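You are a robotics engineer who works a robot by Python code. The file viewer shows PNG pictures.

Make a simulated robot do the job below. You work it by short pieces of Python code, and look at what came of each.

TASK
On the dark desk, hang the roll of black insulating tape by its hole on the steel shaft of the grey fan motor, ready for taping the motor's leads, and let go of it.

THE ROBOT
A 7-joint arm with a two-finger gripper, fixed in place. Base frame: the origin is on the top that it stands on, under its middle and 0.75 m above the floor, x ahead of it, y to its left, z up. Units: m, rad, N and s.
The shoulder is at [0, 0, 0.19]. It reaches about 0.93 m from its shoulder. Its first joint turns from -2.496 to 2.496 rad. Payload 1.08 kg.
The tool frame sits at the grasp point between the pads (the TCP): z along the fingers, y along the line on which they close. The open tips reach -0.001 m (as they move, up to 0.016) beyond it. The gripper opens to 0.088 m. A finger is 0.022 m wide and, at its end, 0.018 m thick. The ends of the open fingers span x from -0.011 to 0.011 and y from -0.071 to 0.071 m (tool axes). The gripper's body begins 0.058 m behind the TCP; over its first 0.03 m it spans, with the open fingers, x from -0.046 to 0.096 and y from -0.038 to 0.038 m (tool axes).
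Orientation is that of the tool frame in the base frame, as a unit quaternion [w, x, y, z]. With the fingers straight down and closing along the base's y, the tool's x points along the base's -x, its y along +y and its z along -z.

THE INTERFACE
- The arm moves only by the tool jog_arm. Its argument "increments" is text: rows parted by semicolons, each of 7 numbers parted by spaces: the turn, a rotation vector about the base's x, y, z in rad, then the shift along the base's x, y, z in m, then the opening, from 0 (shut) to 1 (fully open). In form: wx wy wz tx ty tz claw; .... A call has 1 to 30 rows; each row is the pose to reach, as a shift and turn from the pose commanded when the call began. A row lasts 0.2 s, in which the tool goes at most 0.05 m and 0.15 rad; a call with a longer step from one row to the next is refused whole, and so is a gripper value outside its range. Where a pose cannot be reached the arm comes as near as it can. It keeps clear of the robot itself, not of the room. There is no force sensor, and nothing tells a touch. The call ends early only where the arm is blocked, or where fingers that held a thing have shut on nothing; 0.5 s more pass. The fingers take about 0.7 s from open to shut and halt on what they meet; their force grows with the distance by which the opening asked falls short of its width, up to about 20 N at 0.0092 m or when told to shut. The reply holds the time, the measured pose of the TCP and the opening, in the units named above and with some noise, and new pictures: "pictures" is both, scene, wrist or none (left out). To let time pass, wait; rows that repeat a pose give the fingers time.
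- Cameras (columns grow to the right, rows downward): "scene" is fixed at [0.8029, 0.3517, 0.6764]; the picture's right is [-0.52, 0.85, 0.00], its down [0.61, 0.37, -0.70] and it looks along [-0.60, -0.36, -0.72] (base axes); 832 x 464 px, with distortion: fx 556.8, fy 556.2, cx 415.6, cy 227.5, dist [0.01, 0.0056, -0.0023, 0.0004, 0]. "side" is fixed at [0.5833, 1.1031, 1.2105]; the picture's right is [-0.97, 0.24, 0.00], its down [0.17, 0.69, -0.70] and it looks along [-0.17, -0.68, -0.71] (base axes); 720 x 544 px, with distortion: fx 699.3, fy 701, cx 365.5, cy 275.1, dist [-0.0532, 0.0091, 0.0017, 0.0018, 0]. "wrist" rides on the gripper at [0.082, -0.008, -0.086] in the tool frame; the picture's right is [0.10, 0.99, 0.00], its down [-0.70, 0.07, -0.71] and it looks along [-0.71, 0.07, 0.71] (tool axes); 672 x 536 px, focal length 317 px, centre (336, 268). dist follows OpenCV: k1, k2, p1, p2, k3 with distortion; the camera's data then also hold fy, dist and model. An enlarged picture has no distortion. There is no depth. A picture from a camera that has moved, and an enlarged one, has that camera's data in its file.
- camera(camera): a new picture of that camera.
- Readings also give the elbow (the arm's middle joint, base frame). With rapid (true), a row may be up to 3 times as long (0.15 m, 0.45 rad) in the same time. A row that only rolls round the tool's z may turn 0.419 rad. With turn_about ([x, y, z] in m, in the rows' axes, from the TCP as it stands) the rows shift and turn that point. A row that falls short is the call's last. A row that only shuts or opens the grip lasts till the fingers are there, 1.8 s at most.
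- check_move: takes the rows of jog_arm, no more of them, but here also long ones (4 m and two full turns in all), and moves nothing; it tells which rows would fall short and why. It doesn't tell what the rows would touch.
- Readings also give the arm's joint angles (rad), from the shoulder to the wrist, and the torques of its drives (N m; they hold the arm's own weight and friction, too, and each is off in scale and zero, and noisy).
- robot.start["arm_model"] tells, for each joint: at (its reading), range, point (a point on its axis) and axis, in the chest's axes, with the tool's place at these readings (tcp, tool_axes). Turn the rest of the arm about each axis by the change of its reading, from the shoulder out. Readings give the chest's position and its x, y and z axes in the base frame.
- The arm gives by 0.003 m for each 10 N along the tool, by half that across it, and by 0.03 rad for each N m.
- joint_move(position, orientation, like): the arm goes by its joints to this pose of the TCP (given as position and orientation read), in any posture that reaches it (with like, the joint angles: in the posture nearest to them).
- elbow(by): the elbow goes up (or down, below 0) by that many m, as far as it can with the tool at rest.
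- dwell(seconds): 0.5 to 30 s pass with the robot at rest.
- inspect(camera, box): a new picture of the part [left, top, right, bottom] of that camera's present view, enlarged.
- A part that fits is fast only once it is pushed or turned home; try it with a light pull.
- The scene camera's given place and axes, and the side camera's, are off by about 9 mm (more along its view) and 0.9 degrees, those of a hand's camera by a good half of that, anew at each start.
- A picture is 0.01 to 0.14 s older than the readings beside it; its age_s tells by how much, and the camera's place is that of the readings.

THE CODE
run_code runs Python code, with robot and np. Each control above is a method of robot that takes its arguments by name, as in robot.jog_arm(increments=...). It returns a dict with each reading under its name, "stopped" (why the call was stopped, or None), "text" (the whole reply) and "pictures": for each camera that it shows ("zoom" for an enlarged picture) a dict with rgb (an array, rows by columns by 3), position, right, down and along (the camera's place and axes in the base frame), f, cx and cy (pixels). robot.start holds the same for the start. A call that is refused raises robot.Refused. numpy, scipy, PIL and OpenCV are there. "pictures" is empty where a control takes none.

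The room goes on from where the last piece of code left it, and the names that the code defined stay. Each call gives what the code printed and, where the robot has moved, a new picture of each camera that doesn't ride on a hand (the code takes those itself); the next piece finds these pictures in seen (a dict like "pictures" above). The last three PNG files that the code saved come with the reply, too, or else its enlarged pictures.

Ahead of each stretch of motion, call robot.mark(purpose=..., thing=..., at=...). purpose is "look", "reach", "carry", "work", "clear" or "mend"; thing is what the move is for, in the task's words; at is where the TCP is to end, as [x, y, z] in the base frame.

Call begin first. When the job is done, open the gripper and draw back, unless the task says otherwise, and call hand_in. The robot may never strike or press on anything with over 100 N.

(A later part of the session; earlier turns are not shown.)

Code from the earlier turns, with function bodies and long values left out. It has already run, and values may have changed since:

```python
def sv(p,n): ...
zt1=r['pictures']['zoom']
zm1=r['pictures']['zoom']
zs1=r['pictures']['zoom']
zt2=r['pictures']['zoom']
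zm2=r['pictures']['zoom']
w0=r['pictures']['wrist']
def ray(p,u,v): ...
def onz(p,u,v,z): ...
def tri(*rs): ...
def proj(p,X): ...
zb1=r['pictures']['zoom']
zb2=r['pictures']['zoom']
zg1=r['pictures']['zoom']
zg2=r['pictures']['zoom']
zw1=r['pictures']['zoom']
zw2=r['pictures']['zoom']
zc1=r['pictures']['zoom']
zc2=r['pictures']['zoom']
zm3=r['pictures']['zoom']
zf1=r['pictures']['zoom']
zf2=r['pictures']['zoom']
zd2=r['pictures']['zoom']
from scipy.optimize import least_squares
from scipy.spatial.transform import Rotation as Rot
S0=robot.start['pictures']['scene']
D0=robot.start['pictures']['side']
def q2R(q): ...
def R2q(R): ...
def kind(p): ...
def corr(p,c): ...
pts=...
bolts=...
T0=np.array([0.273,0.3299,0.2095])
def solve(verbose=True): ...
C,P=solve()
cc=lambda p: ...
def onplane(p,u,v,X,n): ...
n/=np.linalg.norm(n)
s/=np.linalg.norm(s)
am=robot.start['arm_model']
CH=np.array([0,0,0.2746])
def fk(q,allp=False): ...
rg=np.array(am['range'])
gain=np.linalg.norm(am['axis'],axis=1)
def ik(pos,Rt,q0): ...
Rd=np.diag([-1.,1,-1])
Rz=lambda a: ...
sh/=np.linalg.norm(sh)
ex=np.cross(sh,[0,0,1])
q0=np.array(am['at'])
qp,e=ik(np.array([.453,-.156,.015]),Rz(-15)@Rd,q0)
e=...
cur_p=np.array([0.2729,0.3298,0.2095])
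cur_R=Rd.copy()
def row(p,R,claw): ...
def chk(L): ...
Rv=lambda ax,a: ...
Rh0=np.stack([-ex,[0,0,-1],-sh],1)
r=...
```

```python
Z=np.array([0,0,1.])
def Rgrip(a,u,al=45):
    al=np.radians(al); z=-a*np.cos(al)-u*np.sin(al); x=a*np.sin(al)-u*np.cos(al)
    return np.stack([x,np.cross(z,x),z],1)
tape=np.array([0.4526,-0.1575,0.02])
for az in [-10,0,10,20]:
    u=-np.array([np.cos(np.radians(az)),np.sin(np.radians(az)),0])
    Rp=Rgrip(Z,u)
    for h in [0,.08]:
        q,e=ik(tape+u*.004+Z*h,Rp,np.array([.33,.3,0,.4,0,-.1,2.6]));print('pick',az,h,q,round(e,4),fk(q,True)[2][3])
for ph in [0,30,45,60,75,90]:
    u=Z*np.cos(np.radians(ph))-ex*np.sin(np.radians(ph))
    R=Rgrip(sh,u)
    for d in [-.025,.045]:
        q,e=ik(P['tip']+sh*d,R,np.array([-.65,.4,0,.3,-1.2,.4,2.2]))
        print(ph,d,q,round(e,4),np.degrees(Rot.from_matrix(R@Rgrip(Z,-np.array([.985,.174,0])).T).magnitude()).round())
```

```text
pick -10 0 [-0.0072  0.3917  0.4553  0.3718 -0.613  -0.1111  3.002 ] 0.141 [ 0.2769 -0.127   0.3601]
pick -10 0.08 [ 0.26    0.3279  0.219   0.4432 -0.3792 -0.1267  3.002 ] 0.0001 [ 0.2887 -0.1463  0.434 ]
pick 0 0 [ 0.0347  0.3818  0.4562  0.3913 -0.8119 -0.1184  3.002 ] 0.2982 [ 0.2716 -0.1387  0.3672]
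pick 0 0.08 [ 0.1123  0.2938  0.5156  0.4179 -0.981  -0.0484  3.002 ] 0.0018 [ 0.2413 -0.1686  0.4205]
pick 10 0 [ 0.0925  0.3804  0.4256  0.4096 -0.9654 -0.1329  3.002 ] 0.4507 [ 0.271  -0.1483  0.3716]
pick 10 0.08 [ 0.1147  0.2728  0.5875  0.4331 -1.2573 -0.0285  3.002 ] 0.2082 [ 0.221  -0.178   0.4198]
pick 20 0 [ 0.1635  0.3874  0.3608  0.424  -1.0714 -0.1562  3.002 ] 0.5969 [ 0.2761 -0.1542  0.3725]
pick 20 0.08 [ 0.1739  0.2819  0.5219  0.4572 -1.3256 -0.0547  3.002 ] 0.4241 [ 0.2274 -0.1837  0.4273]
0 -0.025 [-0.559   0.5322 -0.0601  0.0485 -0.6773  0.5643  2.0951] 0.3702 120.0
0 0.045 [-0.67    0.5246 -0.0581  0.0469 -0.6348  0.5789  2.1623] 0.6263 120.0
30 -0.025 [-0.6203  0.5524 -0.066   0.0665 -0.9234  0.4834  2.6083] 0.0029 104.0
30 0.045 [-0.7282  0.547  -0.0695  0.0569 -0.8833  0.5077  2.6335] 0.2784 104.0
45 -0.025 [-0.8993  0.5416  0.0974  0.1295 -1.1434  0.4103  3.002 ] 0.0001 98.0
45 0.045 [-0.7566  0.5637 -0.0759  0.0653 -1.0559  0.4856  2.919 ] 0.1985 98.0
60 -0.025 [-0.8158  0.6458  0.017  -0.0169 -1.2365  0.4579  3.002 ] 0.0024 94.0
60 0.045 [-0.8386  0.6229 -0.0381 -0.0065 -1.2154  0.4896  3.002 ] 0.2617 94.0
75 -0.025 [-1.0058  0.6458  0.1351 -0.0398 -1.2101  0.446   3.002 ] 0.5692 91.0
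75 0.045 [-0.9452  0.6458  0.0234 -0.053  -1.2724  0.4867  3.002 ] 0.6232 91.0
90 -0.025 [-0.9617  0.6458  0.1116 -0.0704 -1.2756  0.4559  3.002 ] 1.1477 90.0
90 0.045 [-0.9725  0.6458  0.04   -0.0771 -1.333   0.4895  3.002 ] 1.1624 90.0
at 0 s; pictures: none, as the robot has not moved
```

```python
def fk2(q,L=None,allp=False):
    if L is None: L=LL
    l,l34,l4,l45,l56,l6,l67,l7=L
    R=Rot.from_rotvec([0,0,-q[0]]).as_matrix();p=CH.copy();ps=[];nodes=[]
    def rot(ax,a): return Rot.from_rotvec(np.array(ax,float)*a).as_matrix()
    def grp(ax,a,n,ln,last):
        nonlocal R,p
        Ri=rot(ax,a)
        for i in range(n):
            nodes.append(p.copy())
            if i==n-1: ps.append(p.copy())
            R=R@Ri; p=p+R[:,2]*(last if i==n-1 else ln)
    grp([0,1,0],q[1],3,l,l);grp([1,0,0],q[2],2,l,l34);grp([0,1,0],q[3],4,l4,l45)
    grp([0,0,1],q[4],1,0,l56);grp([0,1,0],q[5],3,l6,l67);grp([0,0,1],q[6],1,0,l7)
    return (p,R,ps,nodes) if allp else (p,R)
def f(L):
    p,R,ps,_=fk2(q0,L,True)
    return np.concatenate([(np.array(ps)-CH-np.array(am['point'][1:])).ravel(),p-CH-am['tcp']])
r=least_squares(f,[.056]*6+[.06,.115]);LL=r.x;print(LL,np.abs(r.fun).max(),fk2(q0)[1])
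def ik(pos,Rt,q0,w=.01):
    q0=np.clip(q0,rg[:,0]+1e-4,rg[:,1]-1e-4)
    def f(q):
        p,R=fk2(q);return np.concatenate([(p-pos)*10,Rot.from_matrix(R@Rt.T).as_rotvec()*3,(q-q0)*gain*w])
    r=least_squares(f,q0,bounds=(rg[:,0],rg[:,1]));return r.x,np.linalg.norm(r.fun[:6])
for az in [-35,-28,-20,-10,0,10]:
    u=-np.array([np.cos(np.radians(az)),np.sin(np.radians(az)),0])
    Rp=Rgrip(Z,u)
    for h in [0,.08]:
      for g in [[.33,.3,0,.4,0,-.1,2.6],[.33,.3,0,.4,0,-.1,-2.6],[.33,.3,0,.4,2,.1,1]]:
        q,e=ik(tape+u*.004+Z*h,Rp,np.array(g));print('pick',az,h,q,round(e,4))
for ph in [-15,0,15,30,45,60]:
    u=Z*np.cos(np.radians(ph))-ex*np.sin(np.radians(ph))
    R=Rgrip(sh,u)
    for d in [-.025,.045]:
        q,e=ik(P['tip']+sh*d,R,np.array([-.65,.4,0,.3,-1.2,.4,2.2]))
        print(ph,d,q,round(e,4))
```

```text
[0.0561 0.056  0.0561 0.0561 0.0534 0.0562 0.06   0.1149] 7.929979365056683e-05 [[-1.      0.0003  0.0001]
 [ 0.0003  1.      0.0001]
 [-0.0001  0.0001 -1.    ]]
pick -35 0 [ 0.1227  0.3666  0.1536  0.5321  0.312  -0.3078  3.002 ] 0.0001
pick -35 0 [ 0.2468  0.3699 -0.1341  0.5301  0.4494 -0.2717 -2.927 ] 0.0001
pick -35 0 [ 0.6277  0.2975 -0.6283  0.4544  2.8623  0.0814  1.5141] 0.606
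pick -35 0.08 [ 0.1673  0.2735  0.0824  0.5634  0.4478 -0.2571  2.9611] 0.0001
pick -35 0.08 [ 0.246   0.2757 -0.1997  0.5604  0.4179 -0.2062 -2.8135] 0.0001
pick -35 0.08 [ 0.4509  0.2389 -0.6283  0.5192  2.8623  0.1226  1.6237] 0.2313
pick -28 0 [ 0.1996  0.3654  0.1325  0.5409  0.1519 -0.3098  3.002 ] 0.0001
pick -28 0 [ 0.3047  0.3672 -0.1379  0.5394  0.2738 -0.2893 -2.9217] 0.0001
pick -28 0 [ 0.6832  0.2995 -0.6283  0.4615  2.8623  0.1327  1.3636] 0.5905
pick -28 0.08 [ 0.2279  0.2703  0.1049  0.5721  0.2537 -0.2602  2.9328] 0.0001
pick -28 0.08 [ 0.2905  0.2719 -0.1672  0.5705  0.2172 -0.232  -2.8306] 0.0001
pick -28 0.08 [ 0.4879  0.2363 -0.6283  0.5309  2.8623  0.1752  1.4973] 0.241
pick -20 0 [ 0.2774  0.3652  0.1351  0.5443 -0.0407 -0.3061  2.9597] 0.0001
pick -20 0 [ 0.3768  0.3654 -0.1354  0.5442  0.0796 -0.3042 -2.9518] 0.0001
pick -20 0 [ 0.0731  0.3543  0.6283  0.5202  2.8623  0.265  -0.8118] 0.0639
pick -20 0.08 [ 0.3     0.2694  0.1314  0.5756  0.0401 -0.2542  2.8844] 0.0001
pick -20 0.08 [ 0.3554  0.2696 -0.1368  0.5755  0.0029 -0.2516 -2.8747] 0.0001
pick -20 0.08 [ 0.5401  0.2373 -0.6283  0.5411  2.8623  0.2338  1.3459] 0.2133
pick -10 0 [ 0.368   0.3673  0.1387  0.539  -0.2833 -0.2884  2.9201] 0.0001
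pick -10 0 [ 0.4743  0.3655 -0.1337  0.5405 -0.1603 -0.3099 -3.002 ] 0.0001
pick -10 0 [ 0.3724  0.3673  0.1282  0.5392  2.8623  0.2895 -0.2076] 0.0004
pick -10 0.08 [ 0.3819  0.2721  0.1691  0.5701 -0.2274 -0.2308  2.8284] 0.0001
pick -10 0.08 [ 0.4451  0.2705 -0.1034  0.5717 -0.2638 -0.2602 -2.9353] 0.0001
pick -10 0.08 [ 0.4557  0.2698 -0.1229  0.5708  2.8623  0.261   0.2491] 0.0182
pick 0 0 [ 0.4494  0.3716  0.1287  0.5242 -0.5375 -0.2631  2.9444] 0.0001
pick 0 0 [ 0.5822  0.3677 -0.1604  0.5262 -0.3924 -0.3052 -3.002 ] 0.0001
pick 0 0 [ 0.5567  0.3691 -0.1035  0.5266  2.7188  0.2985  0.0721] 0.0001
pick 0 0.08 [ 0.4395  0.278   0.2175  0.5536 -0.5251 -0.1914  2.8199] 0.0001
pick 0 0.08 [ 0.5294  0.2757 -0.0719  0.5575 -0.5454 -0.2535 -2.9656] 0.0001
pick 0 0.08 [ 0.5497  0.274  -0.1421  0.5577  2.6093  0.2682  0.2845] 0.0001
pick 10 0 [ 0.4856  0.3781  0.1658  0.4993 -0.858  -0.2277  3.002 ] 0.0002
pick 10 0 [ 0.6668  0.3738 -0.1546  0.503  -0.6564 -0.29   -3.002 ] 0.0001
pick 10 0 [ 0.6066  0.3765 -0.0458  0.5036  2.4168  0.2713  0.0378] 0.0001
pick 10 0.08 [ 0.4759  0.2865  0.2433  0.5282 -0.934  -0.1556  3.002 ] 0.0002
pick 10 0.08 [ 0.6037  0.2847 -0.0601  0.5344 -0.8488 -0.2448 -2.9115] 0.0001
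pick 10 0.08 [ 0.6058  0.2846 -0.0652  0.5344  2.2949  0.2462  0.236 ] 0.0001
-15 -0.025 [-0.6285  0.6456 -0.0248 -0.076  -0.6563  0.6807  1.827 ] 0.0358
-15 0.045 [-0.7414  0.6334 -0.0157 -0.0672 -0.5975  0.6807  1.9167] 0.3071
0 -0.025 [-0.6873  0.5343  0.0065  0.1154 -0.6673  0.5123  2.2608] 0.0002
0 0.045 [-0.7455  0.6458 -0.0361 -0.0775 -0.6845  0.6542  2.0975] 0.0196
15 -0.025 [-0.7498  0.4898  0.0299  0.2089 -0.8414  0.4181  2.6525] 0.0001
15 0.045 [-0.8131  0.5441 -0.0071  0.1067 -0.7389  0.5016  2.5538] 0.0002
30 -0.025 [-1.0964  0.4821  0.2694  0.243  -1.2004  0.3629  3.002 ] 0.0002
30 0.045 [-0.8661  0.5144  0.0017  0.1838 -0.9231  0.4355  2.9529] 0.0001
45 -0.025 [-1.6704  0.5857  0.5843  0.1495 -1.1272  0.3174  3.002 ] 0.0002
45 0.045 [-1.5365  0.5873  0.4199  0.1202 -1.0335  0.3831  3.002 ] 0.0002
60 -0.025 [-1.7935  0.6458  0.6283  0.1063 -0.9521  0.3187  3.002 ] 0.4077
60 0.045 [-1.7466  0.6458  0.5287  0.0733 -0.9176  0.376   3.002 ] 0.3719
at 0 s; pictures: none, as the robot has not moved
```

```python
AZ=-10
hv=lambda a:np.array([np.cos(np.radians(a)),np.sin(np.radians(a)),0])
up=-hv(AZ); Rp=Rgrip(Z,up)
G=tape+up*.004+Z*.002
PRE=G+Z*.055+up*.025
def ease(N,ramp=.18):
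    t=(np.arange(N)+.5)/N; v=np.clip(np.minimum(t,1-t)/ramp,0,1); v=np.sin(v*np.pi/2); return np.cumsum(v)/v.sum()
def appr(t):
    p=cur_p+(PRE-cur_p)*t; p[2]=cur_p[2]+(PRE[2]-cur_p[2])*t**1.6
    th=np.degrees(np.arctan2(p[1],p[0])); thE=np.degrees(np.arctan2(PRE[1],PRE[0]))
    R=Rv(np.cross(hv(th+(AZ-thE)*t),Z),45*t)@Rz((-180+AZ)*t)@Rd
    return p,R,1-.15*min(1,max(0,(t-.6)/.3))
L1=[appr(t) for t in ease(30)]
def steps(L,p=None,R=None):
    p=cur_p if p is None else p;R=cur_R if R is None else R;m=[]
    for a,b,_ in L:
        m.append([np.linalg.norm(a-p),Rot.from_matrix(b@R.T).magnitude()]);p,R=a,b
    return np.max(m,0)
print(steps(L1),np.abs(L1[-1][1]-Rp).max())
def simq(L,q,show=True):
    for i,(p,R,_) in enumerate(L):
        q,e=ik(p,R,q,w=.02)
        if show and (i%3==2 or e>.005): print(i,p,q,round(e,4))
    return q
q=simq(L1,q0)
print(chk(L1)['text'])
PH=18
uh=Z*np.cos(np.radians(PH))-ex*np.sin(np.radians(PH)); Rh=Rgrip(sh,uh)
def slerp(A,B,t): return Rot.from_rotvec(Rot.from_matrix(B@A.T).as_rotvec()*t).as_matrix()@A
from math import comb
def bez(Ps,t):
    n=len(Ps)-1;return sum(comb(n,i)*t**i*(1-t)**(n-i)*np.array(p) for i,p in enumerate(Ps))
H0=P['tip']+sh*.04
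Ps=[G+Z*.03,G+[-.03,0,.2],[.40,.15,.2],H0+[-.01,.03,.12],H0]
L2=[(bez(Ps,t),slerp(Rp,Rh,t),.6) for t in np.linspace(0,1,13)]
q=simq([(G,Rp,.85)]*3+L2+[(P['tip']-sh*.025,Rh,.6)]*2,q)
print(chk(L1[2::3]+[(G,Rp,.85)]+L2+[(P['tip']-sh*.025,Rh,.6),(P['tip']-sh*.025-Z*.013,Rh,1),(P['tip']+sh*.03+Z*.05,Rh,1)])['text'])
```

```text
[0.0207 0.1304] 1.1102230246251565e-16
2 [0.28   0.307  0.2085] [-0.7615  0.1827 -0.0852  0.4244  0.1912  0.287   0.8873] 0.0
5 [0.2964 0.255  0.2028] [-0.6553  0.1457 -0.0906  0.4899  0.2781  0.2111  1.0412] 0.0
8 [0.3137 0.1995 0.1932] [-0.5324  0.1206 -0.0774  0.5477  0.3878  0.1324  1.1543] 0.0
11 [0.3311 0.1441 0.1807] [-0.391   0.1109 -0.0282  0.5931  0.4888  0.0504  1.2212] 0.0
14 [0.3485 0.0887 0.1658] [-0.2201  0.1171  0.0696  0.6255  0.5236 -0.0394  1.2722] 0.0001
17 [0.3658 0.0332 0.1486] [-0.0237  0.1403  0.1933  0.6453  0.4433 -0.1281  1.3642] 0.0001
18 [0.3716 0.0148 0.1425] [ 0.0279  0.151   0.1462  0.6458  0.2085 -0.1352  1.7302] 0.011
19 [ 0.3774 -0.0037  0.1361] [ 0.0771  0.1626  0.0945  0.6458  0.0098 -0.1515  2.0725] 0.0151
20 [ 0.3832 -0.0222  0.1294] [ 0.128   0.1753  0.0695  0.6458 -0.0804 -0.1741  2.2693] 0.0107
23 [ 0.4006 -0.0776  0.1083] [ 0.2823  0.221   0.1436  0.636  -0.1041 -0.2296  2.3702] 0.0
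26 [ 0.4169 -0.1297  0.0869] [ 0.3855  0.2696  0.2326  0.6109 -0.1938 -0.2604  2.507 ] 0.0
29 [ 0.424  -0.1525  0.077 ] [ 0.4112  0.2913  0.2766  0.5949 -0.2531 -0.2666  2.5893] 0.0
would fall short: row 18, 19, 20, 21, 22 (row 18: joint 4 at its end (1 is at the shoulder); short by 0.01 m and 0.07 rad; another posture of the arm reaches the last pose)
2 [ 0.4487 -0.1568  0.022 ] [ 0.3042  0.3635  0.2926  0.5355 -0.3388 -0.2677  2.7152] 0.0
5 [ 0.4315 -0.1143  0.1363] [ 0.2453  0.205   0.0805  0.5927  0.1153 -0.1739  2.5075] 0.0001
8 [0.4227 0.0374 0.1778] [-0.1918  0.1652 -0.3468  0.5419  0.5223  0.0478  2.7047] 0.0003
11 [0.436  0.1854 0.1506] [ 0.0197  0.2516 -0.6283  0.2746  0.2318  0.3474  3.002 ] 0.0582
12 [0.4435 0.2188 0.13  ] [-0.0706  0.344  -0.5242  0.2154 -0.1212  0.4228  3.002 ] 0.1341
14 [0.4584 0.2506 0.073 ] [-0.3401  0.4991 -0.3367  0.1252 -0.6062  0.5214  2.8352] 0.0003
17 [0.4742 0.1831 0.0361] [-0.2126  0.5073 -0.364   0.1696 -0.7     0.4746  2.7535] 0.0
would fall short: row 6, 7, 8 (row 6: joint 4 at its end (1 is at the shoulder); short by 0.02 m and 0.122 rad; another posture of the arm reaches the last pose)
at 0 s; pictures: scene, side
```

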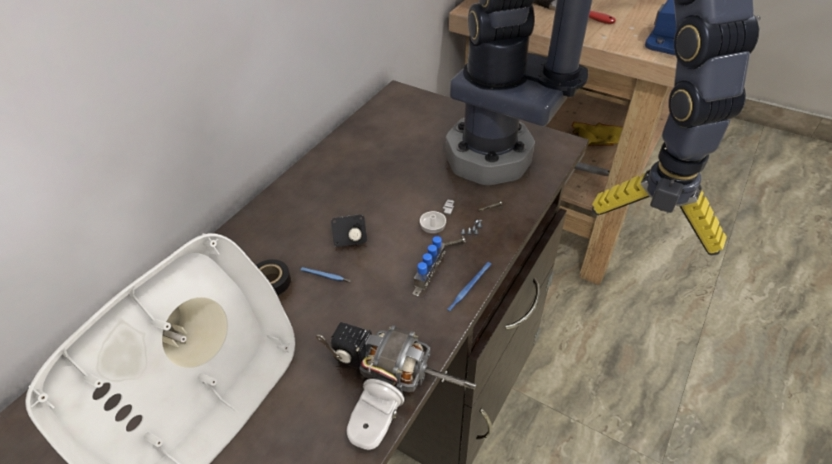

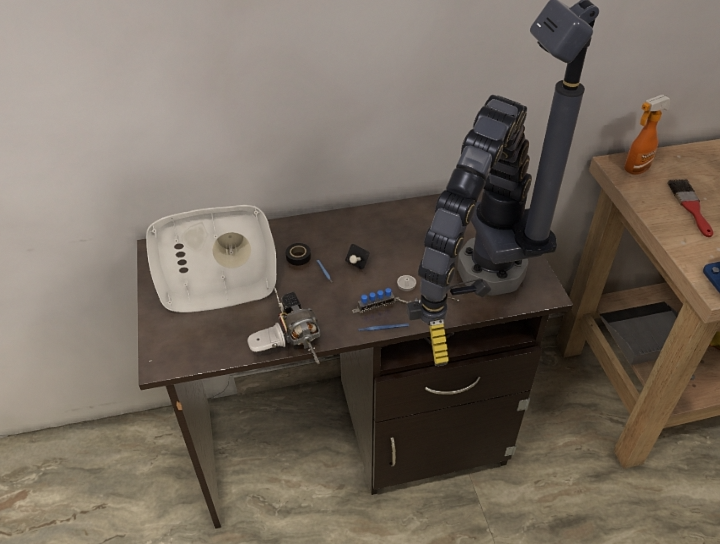

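```python
qpre,e=ik(PRE,Rp,np.array([.39,.29,.2,.59,-.25,-.27,2.75]));print(qpre,e)
def jpath(qa,qb,ts,pa,pb,claw,bump=np.zeros(7)):
    ea=pa-fk2(qa)[0];eb=pb-fk2(qb)[0];L=[]
    for t in ts:
        p,R=fk2(qa+(qb-qa)*t+bump*4*t*(1-t));L.append((p+ea*(1-t)+eb*t,R,claw(t)))
    return L
L1=jpath(q0,qpre,ease(28),cur_p,PRE,lambda t:1-.15*min(1,max(0,(t-.75)/.15)),np.array([0,0,0,.05,0,0,0]))
print(steps(L1))
for l in L1[::2]: print(l[0],l[1][:,2],l[0]+l[1]@[.082,-.008,-.086])
print(chk(L1)['text'])
LF=G+Z*.05+up*.01
ql,e=ik(LF,Rp,qpre);qh,e=ik(H0,Rh,np.array([-.8,.54,0,.12,-.75,.5,2.6]));print(ql,qh,e)
L2=jpath(ql,qh,np.linspace(0,1,14),LF,H0,lambda t:.6,np.array([0,-.2,0,.17,0,0,0]))
for l in L2: print(l[0],l[1][:,2],l[0]+l[1]@[.082,-.008,-.086])
print(chk(L1[3::3]+[(G,Rp,.85)]+L2+[(P['tip']-sh*.025,Rh,.6),(P['tip']-sh*.025-Z*.013,Rh,1),(P['tip']+sh*.03+Z*.05,Rh,1)])['text'])
```

```text
[ 0.4215  0.2908  0.1976  0.5954 -0.2568 -0.2752  2.7398] 3.3133276325696042e-06
[0.0291 0.1486]
[0.2756 0.3262 0.2069] [-0.     -0.0004 -1.    ] [0.1935 0.3201 0.2929]
[0.294  0.2992 0.1884] [-0.0003 -0.0018 -1.    ] [0.2119 0.3065 0.2744]
[0.3172 0.2555 0.1611] [ 0.0026  0.0022 -1.    ] [0.2394 0.283  0.2469]
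[0.3347 0.2106 0.1355] [ 0.0125  0.015  -0.9998] [0.266  0.2565 0.2213]
[0.3466 0.169  0.1136] [ 0.0324  0.0352 -0.9989] [0.2908 0.2289 0.2   ]
[0.3551 0.131  0.0952] [ 0.0651  0.0603 -0.9961] [0.3144 0.2003 0.1831]
[0.3623 0.0964 0.0804] [ 0.1128  0.0864 -0.9899] [0.3376 0.1698 0.1709]
[0.3697 0.0642 0.0692] [ 0.1768  0.1084 -0.9783] [0.3604 0.1365 0.1634]
[0.3783 0.0329 0.0616] [ 0.2566  0.1201 -0.959 ] [0.3823 0.099  0.1606]
[0.3886 0.0005 0.0577] [ 0.35    0.115  -0.9297] [0.402  0.0562 0.1621]
[ 0.4001 -0.0349  0.0577] [ 0.4519  0.0868 -0.8879] [0.4176 0.0075 0.1676]
[ 0.4115 -0.0752  0.0618] [ 0.5549  0.0304 -0.8314] [ 0.4269 -0.0473  0.1765]
[ 0.4203 -0.1186  0.0694] [ 0.6437 -0.0504 -0.7636] [ 0.4277 -0.1032  0.1873]
[ 0.4237 -0.1483  0.076 ] [ 0.6907 -0.1136 -0.7142] [ 0.4235 -0.1392  0.1948]
every row is in reach
[ 0.3866  0.3014  0.2023  0.5743 -0.256  -0.2609  2.765 ] [-0.814   0.5305 -0.0064  0.1347 -0.7754  0.4777  2.6431] 1.938098062705282e-05
[ 0.4388 -0.1551  0.072 ] [ 0.6964 -0.1228 -0.7071] [ 0.4374 -0.1467  0.1908]
[ 0.4336 -0.0853  0.0913] [ 0.6412  0.0407 -0.7663] [ 0.4409 -0.0787  0.21  ]
[ 0.4174 -0.0306  0.1035] [ 0.5456  0.1522 -0.8241] [ 0.4341 -0.0197  0.2209]
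[0.3977 0.0086 0.1099] [ 0.4299  0.2059 -0.8791] [0.4224 0.0291 0.2246]
[0.3803 0.034  0.1122] [ 0.3126  0.2035 -0.9278] [0.4103 0.0678 0.2224]
[0.3695 0.0491 0.1122] [ 0.2085  0.1521 -0.9661] [0.4014 0.0983 0.2159]
[0.3677 0.058  0.1109] [ 0.1283  0.062  -0.9898] [0.3979 0.1233 0.2058]
[0.3755 0.0652 0.109 ] [ 0.0785 -0.0548 -0.9954] [0.4008 0.1458 0.193 ]
[0.392  0.0751 0.1065] [ 0.0618 -0.1857 -0.9807] [0.4096 0.169  0.1775]
[0.4144 0.0917 0.1025] [ 0.0775 -0.3176 -0.945 ] [0.4226 0.1961 0.159 ]
[0.4386 0.1177 0.0955] [ 0.1213 -0.4387 -0.8904] [0.4365 0.2294 0.1368]
[0.459  0.1542 0.0836] [ 0.1858 -0.5392 -0.8214] [0.4466 0.2697 0.1097]
[0.4691 0.1992 0.0644] [ 0.2608 -0.6131 -0.7457] [0.4478 0.3157 0.0764]
[0.4632 0.2472 0.0361] [ 0.3345 -0.6602 -0.6725] [0.4349 0.3629 0.0363]
every row is in reach
at 0 s; pictures: scene, side
```

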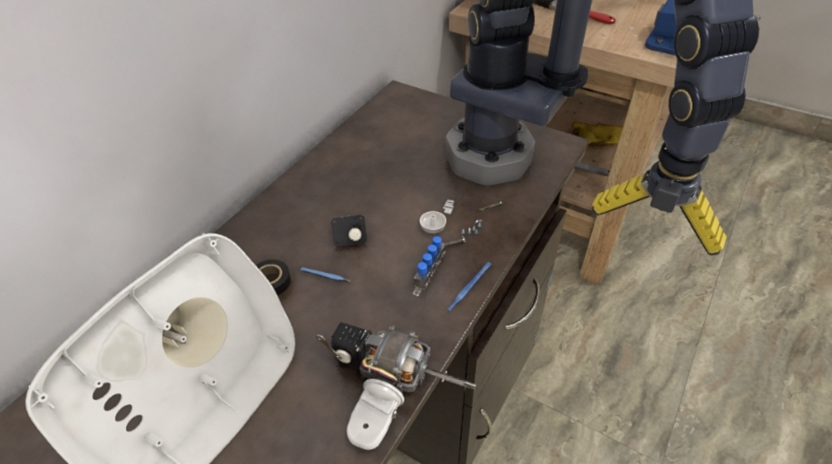

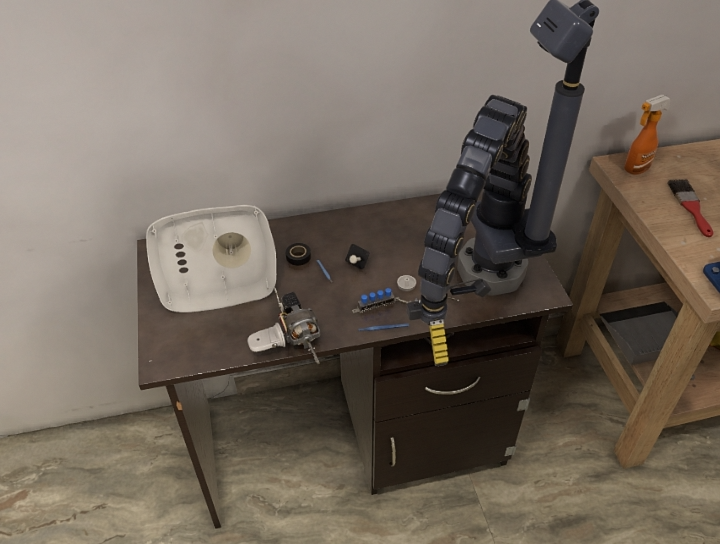

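```python
def polar(pa,pb,t):
    ra,rb=np.hypot(*pa[:2]),np.hypot(*pb[:2]);aa,ab=np.arctan2(pa[1],pa[0]),np.arctan2(pb[1],pb[0])
    r=ra+(rb-ra)*t;a=aa+(ab-aa)*t;return np.array([r*np.cos(a),r*np.sin(a),pa[2]+(pb[2]-pa[2])*t])
def appr(t):
    p=.6*polar(cur_p,PRE,t)+.4*(cur_p+(PRE-cur_p)*t); p[2]=cur_p[2]+(PRE[2]-cur_p[2])*t**1.5
    th=np.degrees(np.arctan2(p[1],p[0])); thE=np.degrees(np.arctan2(PRE[1],PRE[0]))
    R=Rv(np.cross(hv(th+(AZ-thE)*t),Z),45*t)@Rz((-180+AZ)*t)@Rd
    return p,R,1-.15*min(1,max(0,(t-.72)/.12))
L1=[appr(t) for t in ease(28)]
print(steps(L1)); simq(L1,q0)
print(chk(L1+[(G,Rp,.85)])['text'])
print(chk(L1[3::3]+[(G,Rp,.85)]+L2+[(P['tip']-sh*.025,Rh,.6),(P['tip']-sh*.025-Z*.013,Rh,1),(P['tip']+sh*.03+Z*.05,Rh,1)])['text'])
```

```text
[0.0226 0.1397]
2 [0.2893 0.3088 0.2079] [-0.7454  0.1897 -0.0853  0.4152  0.1872  0.2904  0.9008] 0.0
5 [0.3228 0.2596 0.2001] [-0.6115  0.1674 -0.0927  0.4628  0.265   0.2204  1.0818] 0.0
8 [0.3535 0.2043 0.1883] [-0.4725  0.1544 -0.0854  0.507   0.372   0.1455  1.2231] 0.0
11 [0.3794 0.1457 0.1737] [-0.3356  0.1527 -0.0415  0.5444  0.4843  0.0659  1.3096] 0.0
14 [0.3998 0.0844 0.1568] [-0.1949  0.1619  0.0647  0.5736  0.5368 -0.0236  1.3608] 0.0001
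17 [0.4146 0.0214 0.1378] [-0.0367  0.182   0.2175  0.5939  0.4464 -0.1153  1.4515] 0.0001
20 [ 0.4233 -0.0426  0.1169] [ 0.1341  0.2145  0.3654  0.6052  0.2538 -0.1876  1.5967] 0.0001
23 [ 0.4259 -0.1062  0.0945] [ 0.2853  0.2573  0.5031  0.6044  0.016  -0.2295  1.7675] 0.0001
26 [ 0.4243 -0.1492  0.0783] [ 0.3552  0.2884  0.6009  0.5931 -0.1667 -0.2365  1.9084] 0.0
every row is in reach
every row is in reach
at 0 s; pictures: scene, side
```

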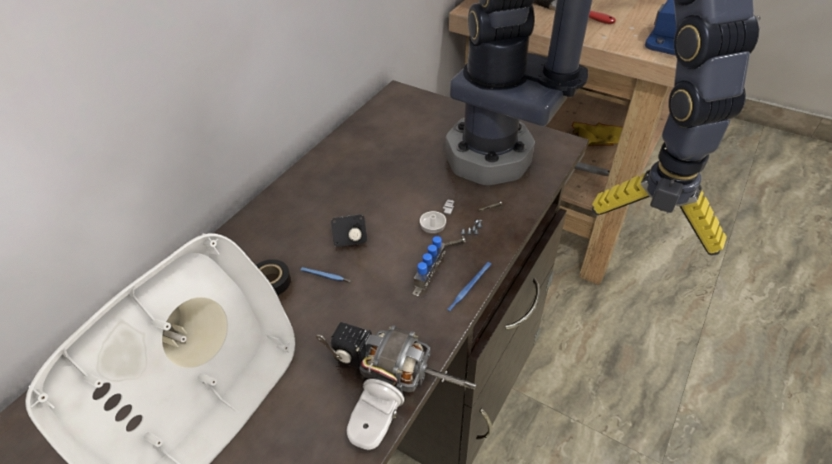

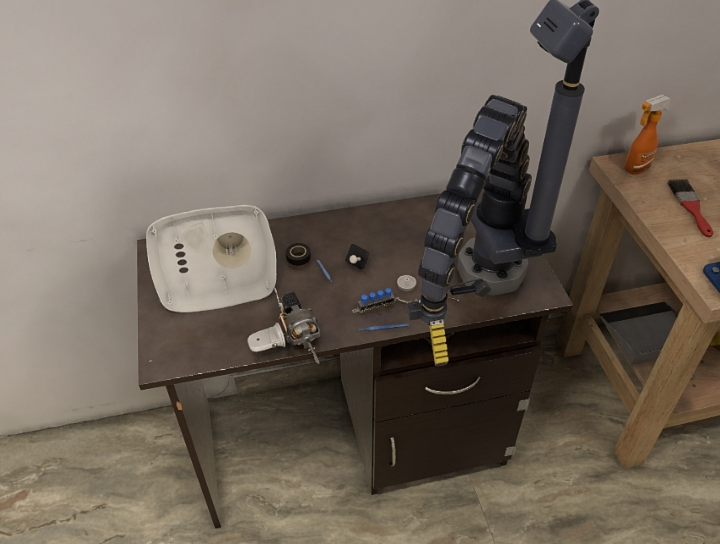

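```python
qq=simq(L1,q0,False); ymin=np.array(fk2(qq,None,True)[3])[:,1].min(); print(ymin, np.array(fk2(qpre,None,True)[3])[:,1].min())
def go(L,pictures='wrist'):
    global cur_p,cur_R
    r=robot.jog_arm(increments='; '.join(row(*l) for l in L),pictures=pictures)
    print(r['text'])
    if r['stopped'] is None: cur_p,cur_R=np.array(L[-1][0]),L[-1][1]
    else: cur_p,cur_R=np.array(r['position']),q2R(r['orientation'])
    print('err',np.array(r['position'])-L[-1][0],Rot.from_matrix(q2R(r['orientation'])@L[-1][1].T).as_rotvec())
    return r
if ymin>-0.26:
    robot.mark(purpose='reach',thing='roll of black insulating tape',at=[float(x) for x in G])
    r1=go(L1); w1=r1['pictures']['wrist']; sv(w1,'a.png')
```

```text
-0.214280291456004 -0.1716828030905984
t: 6.0
position: [0.4241, -0.1529, 0.0763]
orientation: [0.034, 0.921, -0.079, 0.381]
opening: 0.0748
joint angles: [0.358, 0.291, 0.597, 0.59, -0.188, -0.236, 1.946]
joint torques: [-0.66, -6.62, -0.93, -0.1, -0.28, -0.04, -0.06]
elbow: [0.1798, -0.2107, 0.363]
joints allow a turn about the tool's z of: [1.047, -6.283]
chest position: [0.0003, -0.0001, 0.2744]
chest axes: [[1.0, 0.0, 0.0], [0.0, 1.0, 0.0], [0.0, 0.0, 1.0]]
err [ 0.0001 -0.0004 -0.0007] [-0.0023  0.0011  0.0024]
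at 6 s; pictures: scene, side, a.png
```

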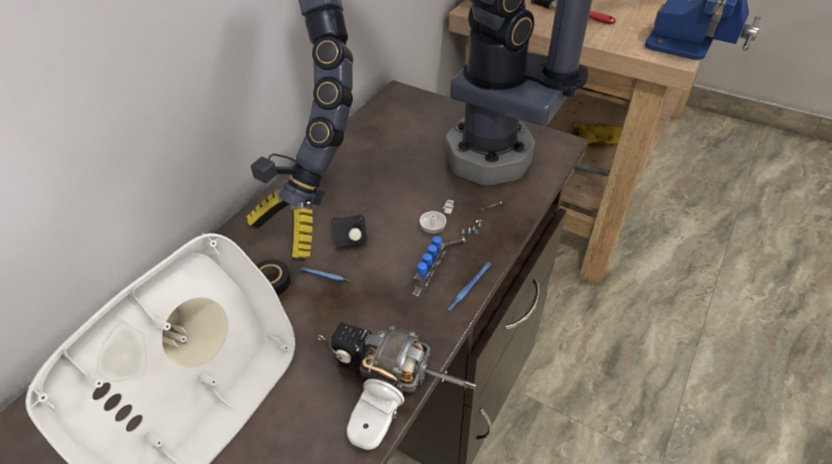

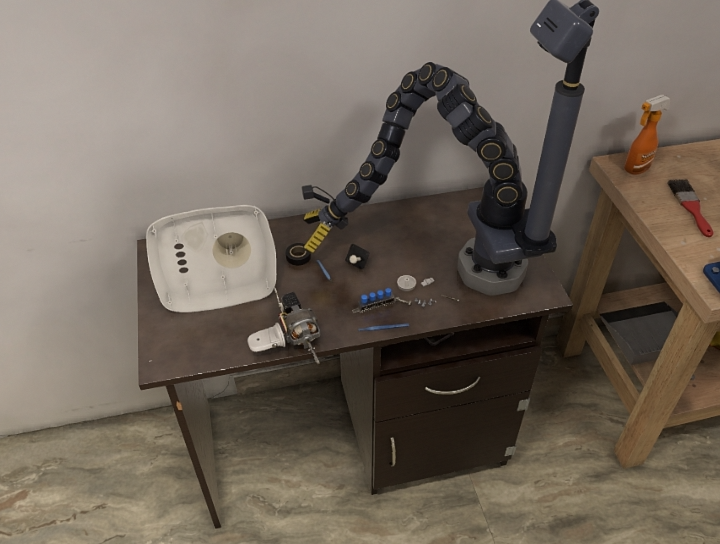

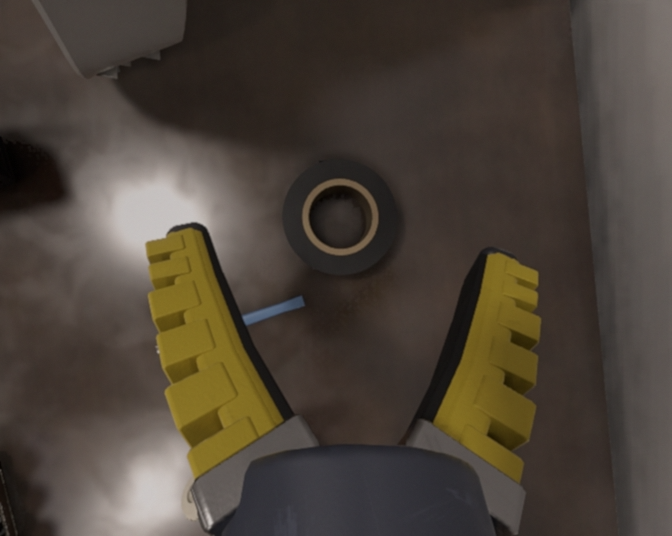

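```python
r=robot.inspect(camera='scene',box=[230,165,350,300]); zg3=r['pictures']['zoom']; sv(zg3,'a.png')
r=robot.inspect(camera='side',box=[275,185,360,280]); zg4=r['pictures']['zoom']; sv(zg4,'b.png')
r=robot.inspect(camera='wrist',box=[140,140,540,460]); zw3=r['pictures']['zoom']; sv(zw3,'c.png')
for p in [w1,cc(w1)]:
    print(onz(p,340.5,217,.02),onz(p,303,301,.003),onz(p,283,217,.02),onz(p,398,217,.02))
```

```text
[ 0.4479 -0.1621  0.02  ] [ 0.4018 -0.1361  0.003 ] [ 0.4507 -0.1305  0.02  ] [ 0.4451 -0.1945  0.02  ]
[ 0.4494 -0.1577  0.02  ] [ 0.4054 -0.1327  0.003 ] [ 0.4521 -0.1275  0.02  ] [ 0.4466 -0.1888  0.02  ]
at 6 s; pictures: a.png, b.png, c.png
```

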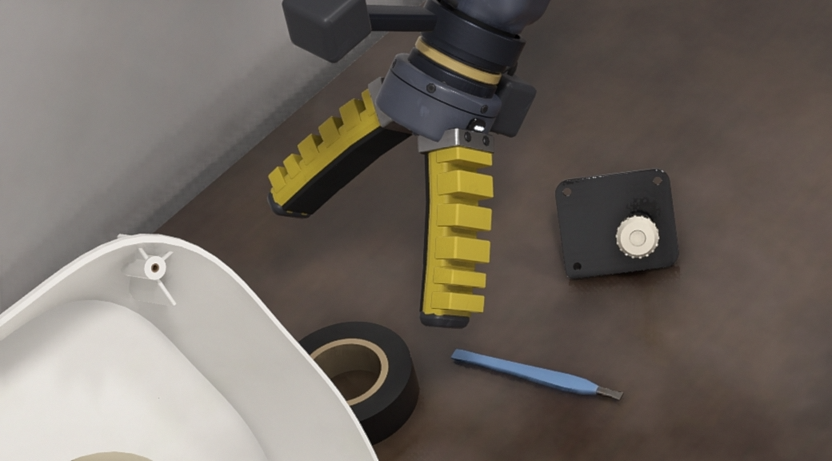

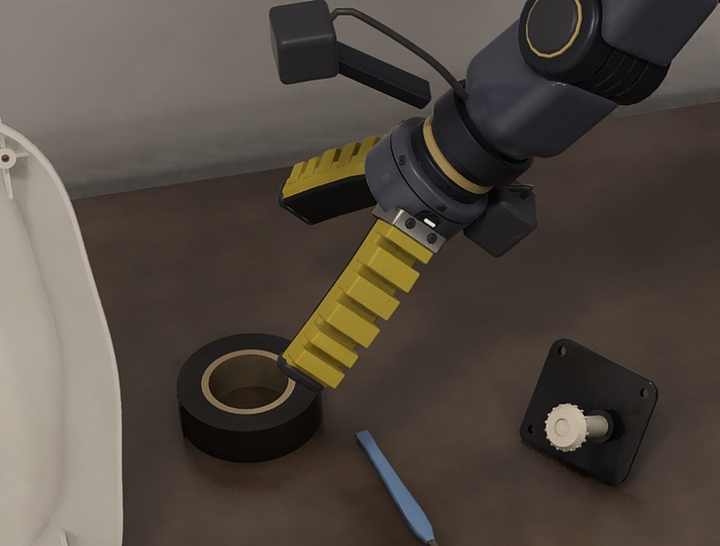

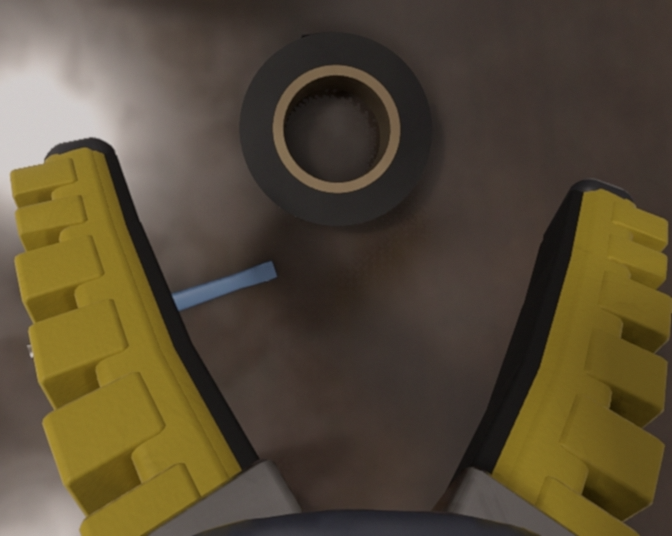

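```python
pose0=(T0,Rd); pose1=(np.array(r1['position']),q2R(r1['orientation']))
pts['tape']=([(zt1,359,225),(zt2,361.5,233),(zw3,337,129)],None)
pts['sdend']=([(zt1,537,195),(zt2,576,329),(zw3,275,269)],0.003)
# tool-fixed symmetric points: name -> guess, [(pic,u,v,pose,sx,sy)]
tp={'screw':([.006,.03,-.068],[(zg1,534,202,pose0,-1,1),(zg1,544,177,pose0,1,1),(zg1,343,142,pose0,-1,-1),(zg1,353,119,pose0,1,-1),(zg2,271,261,pose0,-1,1),(zg2,307,254,pose0,1,1),(zg3,468,138,pose1,1,-1),(zg3,486,140,pose1,-1,-1),(zg4,410,223,pose1,1,-1),(zg4,432,238,pose1,-1,-1)]),
 'blk':([.012,.015,-.055],[(w1,299,416,pose1,1,-1),(w1,421,420,pose1,1,1),(zg4,373,211,pose1,1,-1),(zg3,419,153,pose1,1,-1)]),
 'blk2':([.012,.03,-.068],[(w1,193,483,pose1,1,-1),(w1,525,490,pose1,1,1)]),
}
def solve2(verbose=True):
    names=list(pts);tn=list(tp)
    X0=np.array([tri(*[ray(cc(o[0]),*o[1:]) for o in pts[n][0]])[0] for n in names]+[tp[n][0] for n in tn])
    def pr(p,c,X,u,v,s=0.0007):
        return (proj(corr(p,c),X)[0]-[u,v])/p['f']/(.004 if kind(p)==2 else s)
    def res(x,lab=False):
        c=x[:18]; rb,hb,th=x[18:21]; X=x[21:].reshape(-1,3); R=[];L=[]
        for k,s in enumerate([1,1,.55]):
            R.append(c[6*k:6*k+6]/(np.array([.008,.008,.012,.012,.012,.012])*s));L.append('cam%d'%k)
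        for n,Xi in zip(names,X):
            for p,u,v in pts[n][0]: R.append(pr(p,c,Xi,u,v));L.append(n)
            if pts[n][1] is not None: R.append([(Xi[2]-pts[n][1])/.001]);L.append(n+'z')
        for n,Xi in zip(tn,X[len(names):]):
            for p,u,v,po,a,b in tp[n][1]: R.append(pr(p,c,po[0]+po[1]@(Xi*[a,b,1]),u,v,.0012));L.append(n)
        for p,u,v,a in bolts:
            a=np.radians(a)+th; R.append(pr(p,c,[rb*np.cos(a),rb*np.sin(a),hb],u,v));L.append('bolt')
        if lab: return list(zip(L,R))
        return np.concatenate(R)
    s=least_squares(res,np.concatenate([C,[.06,.06,0],X0.ravel()]),loss='soft_l1',x_scale=.01)
    D=dict(zip(names+tn,s.x[21:].reshape(-1,3)))
    if verbose:
        print(s.x[:18].reshape(3,6),s.x[18:21],s.cost)
        for l,r in res(s.x,True):
            if np.abs(r).max()>1.5: print('res',l,r)
        for n in ['tape','tip','root','pina','pinb','sdend','dcor']+tn: print(n,D[n])
    return s.x[:18],D
C,P=solve2()
tl=lambda X,po:po[1].T@(X-po[0])
for uv in [(100,141),(105,152),(175,345),(243,470),(588,181),(582,192),(543,360),(492,475)]:
    print(uv,tl(onplane(cc(zw3),*uv,pose1[0]+pose1[1][:,0]*.011,pose1[1][:,0]),pose1))
print(onz(cc(zw3),240,129,.02),onz(cc(zw3),433,129,.02),onz(cc(zw3),284,129,.02),onz(cc(zw3),390,129,.02))
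```

```text
[[-0.0103 -0.0112  0.0019  0.0047 -0.0166  0.0187]
 [-0.0001  0.0073 -0.0072  0.002  -0.0012 -0.0031]
 [-0.0036 -0.0033  0.0066  0.0039 -0.0021  0.0009]] [ 0.0601  0.0594 -0.0234] 11.07560580497648
res cam0 [-1.2906 -1.4033  0.1625  0.389  -1.384   1.5555]
tape [ 0.4507 -0.1578  0.0206]
tip [0.4688 0.2072 0.036 ]
root [0.4801 0.1404 0.0349]
pina [0.4829 0.1672 0.035 ]
pinb [0.4684 0.165  0.0357]
sdend [ 0.4074 -0.1339  0.003 ]
dcor [-0.1496  0.1485 -0.0005]
screw [ 0.0061  0.0271 -0.0715]
blk [ 0.013   0.0126 -0.0557]
blk2 [ 0.0136  0.0295 -0.0675]
(100, 141) [ 0.011  -0.0508  0.0051]
(105, 152) [ 0.011  -0.0488  0.0018]
(175, 345) [ 0.011  -0.027  -0.0395]
(243, 470) [ 0.011  -0.0155 -0.0561]
(588, 181) [0.011  0.05   0.0046]
(582, 192) [0.011  0.0474 0.0009]
(543, 360) [ 0.011   0.0274 -0.0387]
(492, 475) [ 0.011   0.0158 -0.0556]
[ 0.4539 -0.1278  0.02  ] [ 0.4484 -0.1894  0.02  ] [ 0.4527 -0.1415  0.02  ] [ 0.4497 -0.1754  0.02  ]
at 6 s; pictures: none, as the robot has not moved
```

```python
tape=np.array([0.451,-0.1581,0.02])
G=tape+up*.001+Z*.0015+np.array([0,.0003,0])
a=cur_p.copy()
L=[(a+(G-a)*t,Rp,.85) for t in [.15,.42,.7,.91,1]]+[(G,Rp,0.)]
print(chk(L)['text'])
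r2=go(L); w2=r2['pictures']['wrist']; sv(w2,'a.png')
r=robot.inspect(camera='scene',box=[230,215,350,310]); zg5=r['pictures']['zoom']; sv(zg5,'b.png')
r=robot.inspect(camera='side',box=[265,210,350,285]); zg6=r['pictures']['zoom']; sv(zg6,'c.png')
```

```text
every row is in reach
t: 8.4
position: [0.4505, -0.1577, 0.0206]
orientation: [0.035, 0.92, -0.079, 0.382]
opening: 0.0543
joint angles: [0.175, 0.356, 0.538, 0.515, -0.41, -0.223, 2.409]
joint torques: [-0.53, -3.1, -0.98, -0.08, -0.05, 0.58, -0.01]
elbow: [0.2374, -0.1937, 0.3334]
joints allow a turn about the tool's z of: [0.698, -6.283]
chest position: [0.0003, -0.0001, 0.2744]
chest axes: [[1.0, 0.0, 0.0], [0.0, 1.0, 0.0], [0.0, 0.0, 1.0]]
err [ 0.0005 -0.0001 -0.0009] [-0.0043 -0.0013  0.0015]
at 8 s; pictures: scene, side, a.png, b.png, c.png
```

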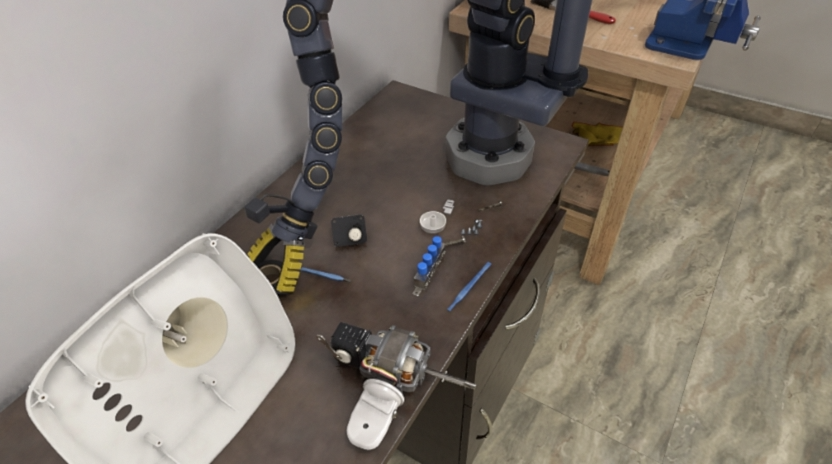

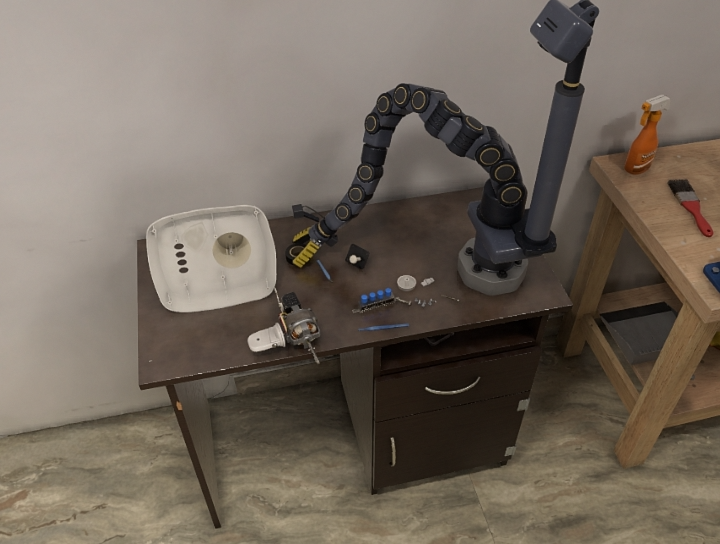

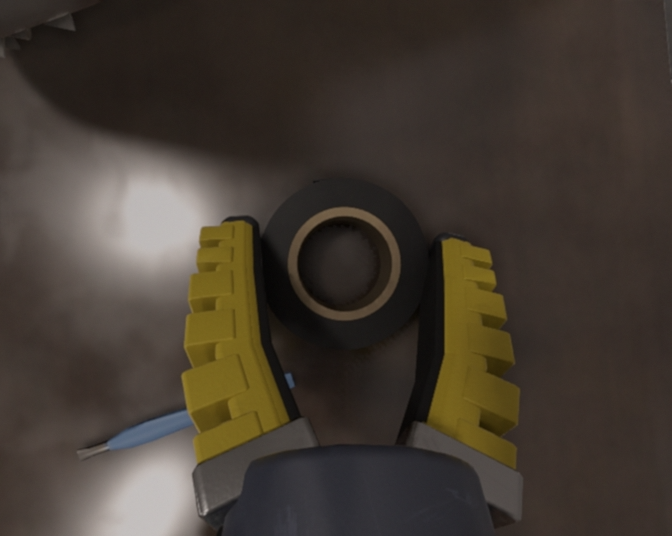

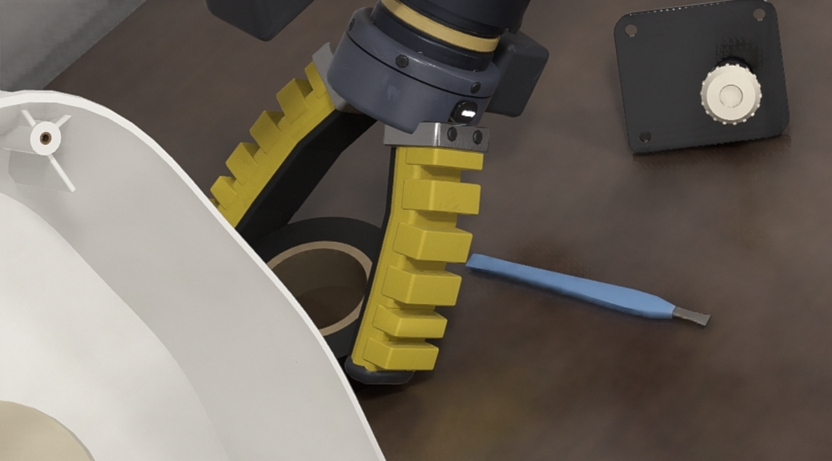

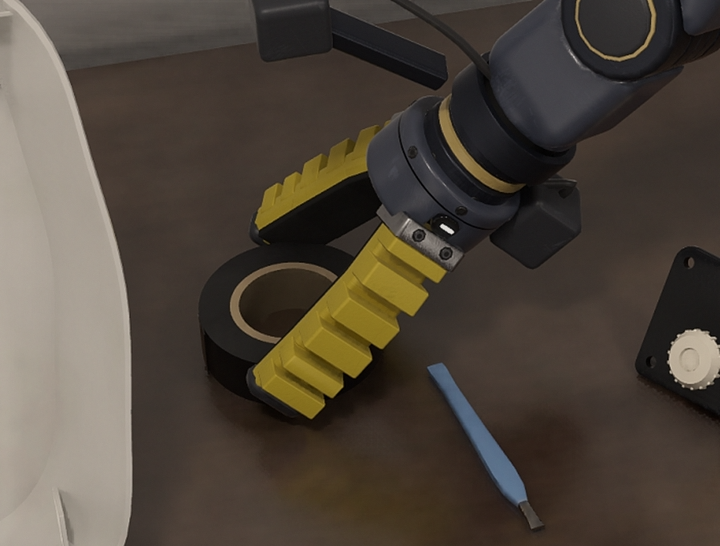

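```python
pose2=(np.array(r2['position']),q2R(r2['orientation']))
tc=onz(cc(w2),344.5,263.5,.02);print(tc)
tc_t=tl(tc,pose2); ta_t=pose2[1].T@Z; print(tc_t,ta_t)
s=P['tip']-P['root'];s/=np.linalg.norm(s);sh=s*[1,1,0];sh/=np.linalg.norm(sh);ex=np.cross(sh,Z);print(s)
qn=np.array(r2['joint angles'])
def tapepts(p,R):
    a=R@ta_t;c=p+R@tc_t;e1=R[:,1];e2=np.cross(a,e1);th=np.linspace(0,6.283,40)
    ring=.031*(np.outer(np.cos(th),e1)+np.outer(np.sin(th),e2))
    fing=[p+R@[x,y,z] for x in(-.011,.011) for y in (-.05,.05) for z in (.012,-.02)]
    return np.vstack([c+ring,c+ring-a*.02,fing])
def dseg(X,A,B):
    t=np.clip((X-A)@(B-A)/((B-A)@(B-A)),0,1);return np.linalg.norm(X-A-np.outer(t,B-A),axis=1).min()
def carry(PH,N=26,pw=1.0):
    uh=Z*np.cos(np.radians(PH))-ex*np.sin(np.radians(PH)); Rh=Rgrip(sh,uh)
    H0=P['tip']+sh*.04-Rh@tc_t
    Ps=[G,G+[-.01,0,.13],[.41,-.06,.18],[.42,.17,.17],H0+[-.02,.02,.08],H0]
    tt=np.linspace(0,1,400);pp=np.array([bez(Ps,t) for t in tt]);al=np.r_[0,np.cumsum(np.linalg.norm(np.diff(pp,axis=0),axis=1))];al/=al[-1]
    L=[]
    for e in ease(N,.22):
        k=np.clip((e-.05)/.92,0,1)**pw; k=.6*k+.4*k*k*(3-2*k)
        L.append((bez(Ps,np.interp(e,al,tt)),slerp(Rp,Rh,k),0.))
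    return L,Rh,H0
for PH,pw in [(8,1),(14,1),(14,.8)]:
    L2,Rh,H0=carry(PH,pw=pw)
    print(PH,pw,steps(L2),'shaft',min(dseg(tapepts(p,R),P['root'],P['tip']) for p,R,_ in L2),'motor',min(dseg(tapepts(p,R),P['root']-sh*.11,P['root']-sh*.02) for p,R,_ in L2)-.048)
    tail=[(H0-sh*.03,Rh,0),(H0-sh*.06,Rh,0),(H0-sh*.06-Z*.013,Rh,0)]
    simq(L2+tail+tail[-1:],qn)
    print(chk(L2+tail)['text'])
```

```text
[ 0.4534 -0.1577  0.02  ]
[ 0.0016 -0.0005  0.0024] [ 0.7086  0.004  -0.7056]
[-0.1657  0.986   0.0174]
8 1 [0.0249 0.132 ] shaft 0.022676465829622093 motor 0.032575932711268574
2 [ 0.4472 -0.1554  0.0504] [ 0.2446  0.3226  0.5079  0.5432 -0.2873 -0.225   2.2984] 0.0001
5 [ 0.4374 -0.1247  0.1096] [ 0.2519  0.2395  0.3404  0.5823  0.1369 -0.2063  2.0837] 0.0001
8 [ 0.4289 -0.0595  0.1432] [ 0.0385  0.1883  0.1238  0.5821  0.6495 -0.1452  1.9149] 0.0002
11 [0.4256 0.0141 0.1537] [-0.0694  0.1846 -0.3777  0.5286  0.9882  0.0668  2.1543] 0.0005
14 [0.4268 0.0885 0.1507] [-0.0138  0.2017 -0.5806  0.4057  0.5776  0.235   2.5847] 0.0002
17 [0.4324 0.1612 0.1357] [-0.0227  0.3041 -0.5355  0.2648  0.0433  0.3935  2.7684] 0.0002
20 [0.4439 0.2262 0.1023] [-0.2739  0.4531 -0.3593  0.1472 -0.4269  0.5328  2.6615] 0.0002
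23 [0.4589 0.2493 0.0517] [-0.4997  0.5618 -0.2105  0.0523 -0.677   0.5851  2.439 ] 0.0001
26 [0.4672 0.2177 0.0389] [-0.3899  0.5487 -0.2501  0.0898 -0.6718  0.5499  2.4837] 0.0002
29 [0.4722 0.1881 0.0259] [-0.2981  0.5404 -0.2818  0.1201 -0.675   0.5187  2.5214] 0.0
every row is in reach
14 1 [0.0249 0.1282] shaft 0.022791156491423086 motor 0.03255975662962218
2 [ 0.4472 -0.1554  0.0503] [ 0.2446  0.3226  0.5079  0.5432 -0.2874 -0.2252  2.2984] 0.0001
5 [ 0.4374 -0.1247  0.1096] [ 0.2512  0.2402  0.3472  0.5851  0.13   -0.2149  2.0813] 0.0001
8 [ 0.4289 -0.0595  0.1432] [ 0.0273  0.188   0.1561  0.5886  0.6355 -0.171   1.8978] 0.0002
11 [0.4256 0.014  0.1537] [-0.2443  0.1913  0.0181  0.5478  1.5193 -0.1355  1.1623] 0.0006
14 [0.4267 0.0884 0.1507] [-0.557   0.2338  0.1138  0.4708  1.948  -0.2545  0.4745] 0.0002
17 [0.4322 0.1612 0.1357] [-0.7926  0.3117  0.1293  0.3646  2.183  -0.3517  0.0096] 0.0001
20 [0.4437 0.2262 0.1023] [-0.9003  0.4218  0.088   0.2321  2.3562 -0.4416 -0.387 ] 0.0002
23 [0.4586 0.2492 0.0517] [-0.8785  0.5243  0.0403  0.1231  2.4023 -0.497  -0.6144] 0.0001
26 [0.4669 0.2176 0.0389] [-0.8496  0.5132  0.0592  0.1597  2.3586 -0.4571 -0.5757] 0.0002
29 [0.4719 0.188  0.0259] [-0.8196  0.5062  0.0749  0.1902  2.3072 -0.4227 -0.5329] 0.0
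every row is in reach
14 0.8 [0.0249 0.1275] shaft 0.02268717059034718 motor 0.03256043699518567
2 [ 0.4472 -0.1554  0.0503] [ 0.244   0.3221  0.5038  0.5429 -0.2789 -0.2242  2.2911] 0.0001
5 [ 0.4374 -0.1247  0.1096] [ 0.2266  0.2372  0.2818  0.575   0.2313 -0.193   2.0155] 0.0001
8 [ 0.4289 -0.0595  0.1432] [ 0.0138  0.1933  0.0117  0.5708  0.7976 -0.113   1.8172] 0.0002
11 [0.4256 0.014  0.1537] [-0.0478  0.1854 -0.4903  0.5107  0.9262  0.1047  2.223 ] 0.0003
14 [0.4267 0.0884 0.1507] [-0.0023  0.2028 -0.6283  0.3916  0.517   0.2499  2.5979] 0.0002
17 [0.4322 0.1612 0.1357] [-0.0145  0.3029 -0.573   0.2636  0.0073  0.394   2.7907] 0.0002
20 [0.4437 0.2262 0.1023] [-0.2416  0.4454 -0.4037  0.1612 -0.4489  0.5169  2.7426] 0.0002
23 [0.4586 0.2492 0.0517] [-0.4332  0.5454 -0.268   0.0851 -0.6952  0.5576  2.5917] 0.0001
26 [0.4669 0.2176 0.0389] [-0.3303  0.5356 -0.3044  0.1169 -0.6943  0.5253  2.6306] 0.0002
29 [0.4719 0.188  0.0259] [-0.2419  0.5292 -0.3348  0.1436 -0.7012  0.4961  2.6668] 0.0
every row is in reach
at 8 s; pictures: scene, side
```

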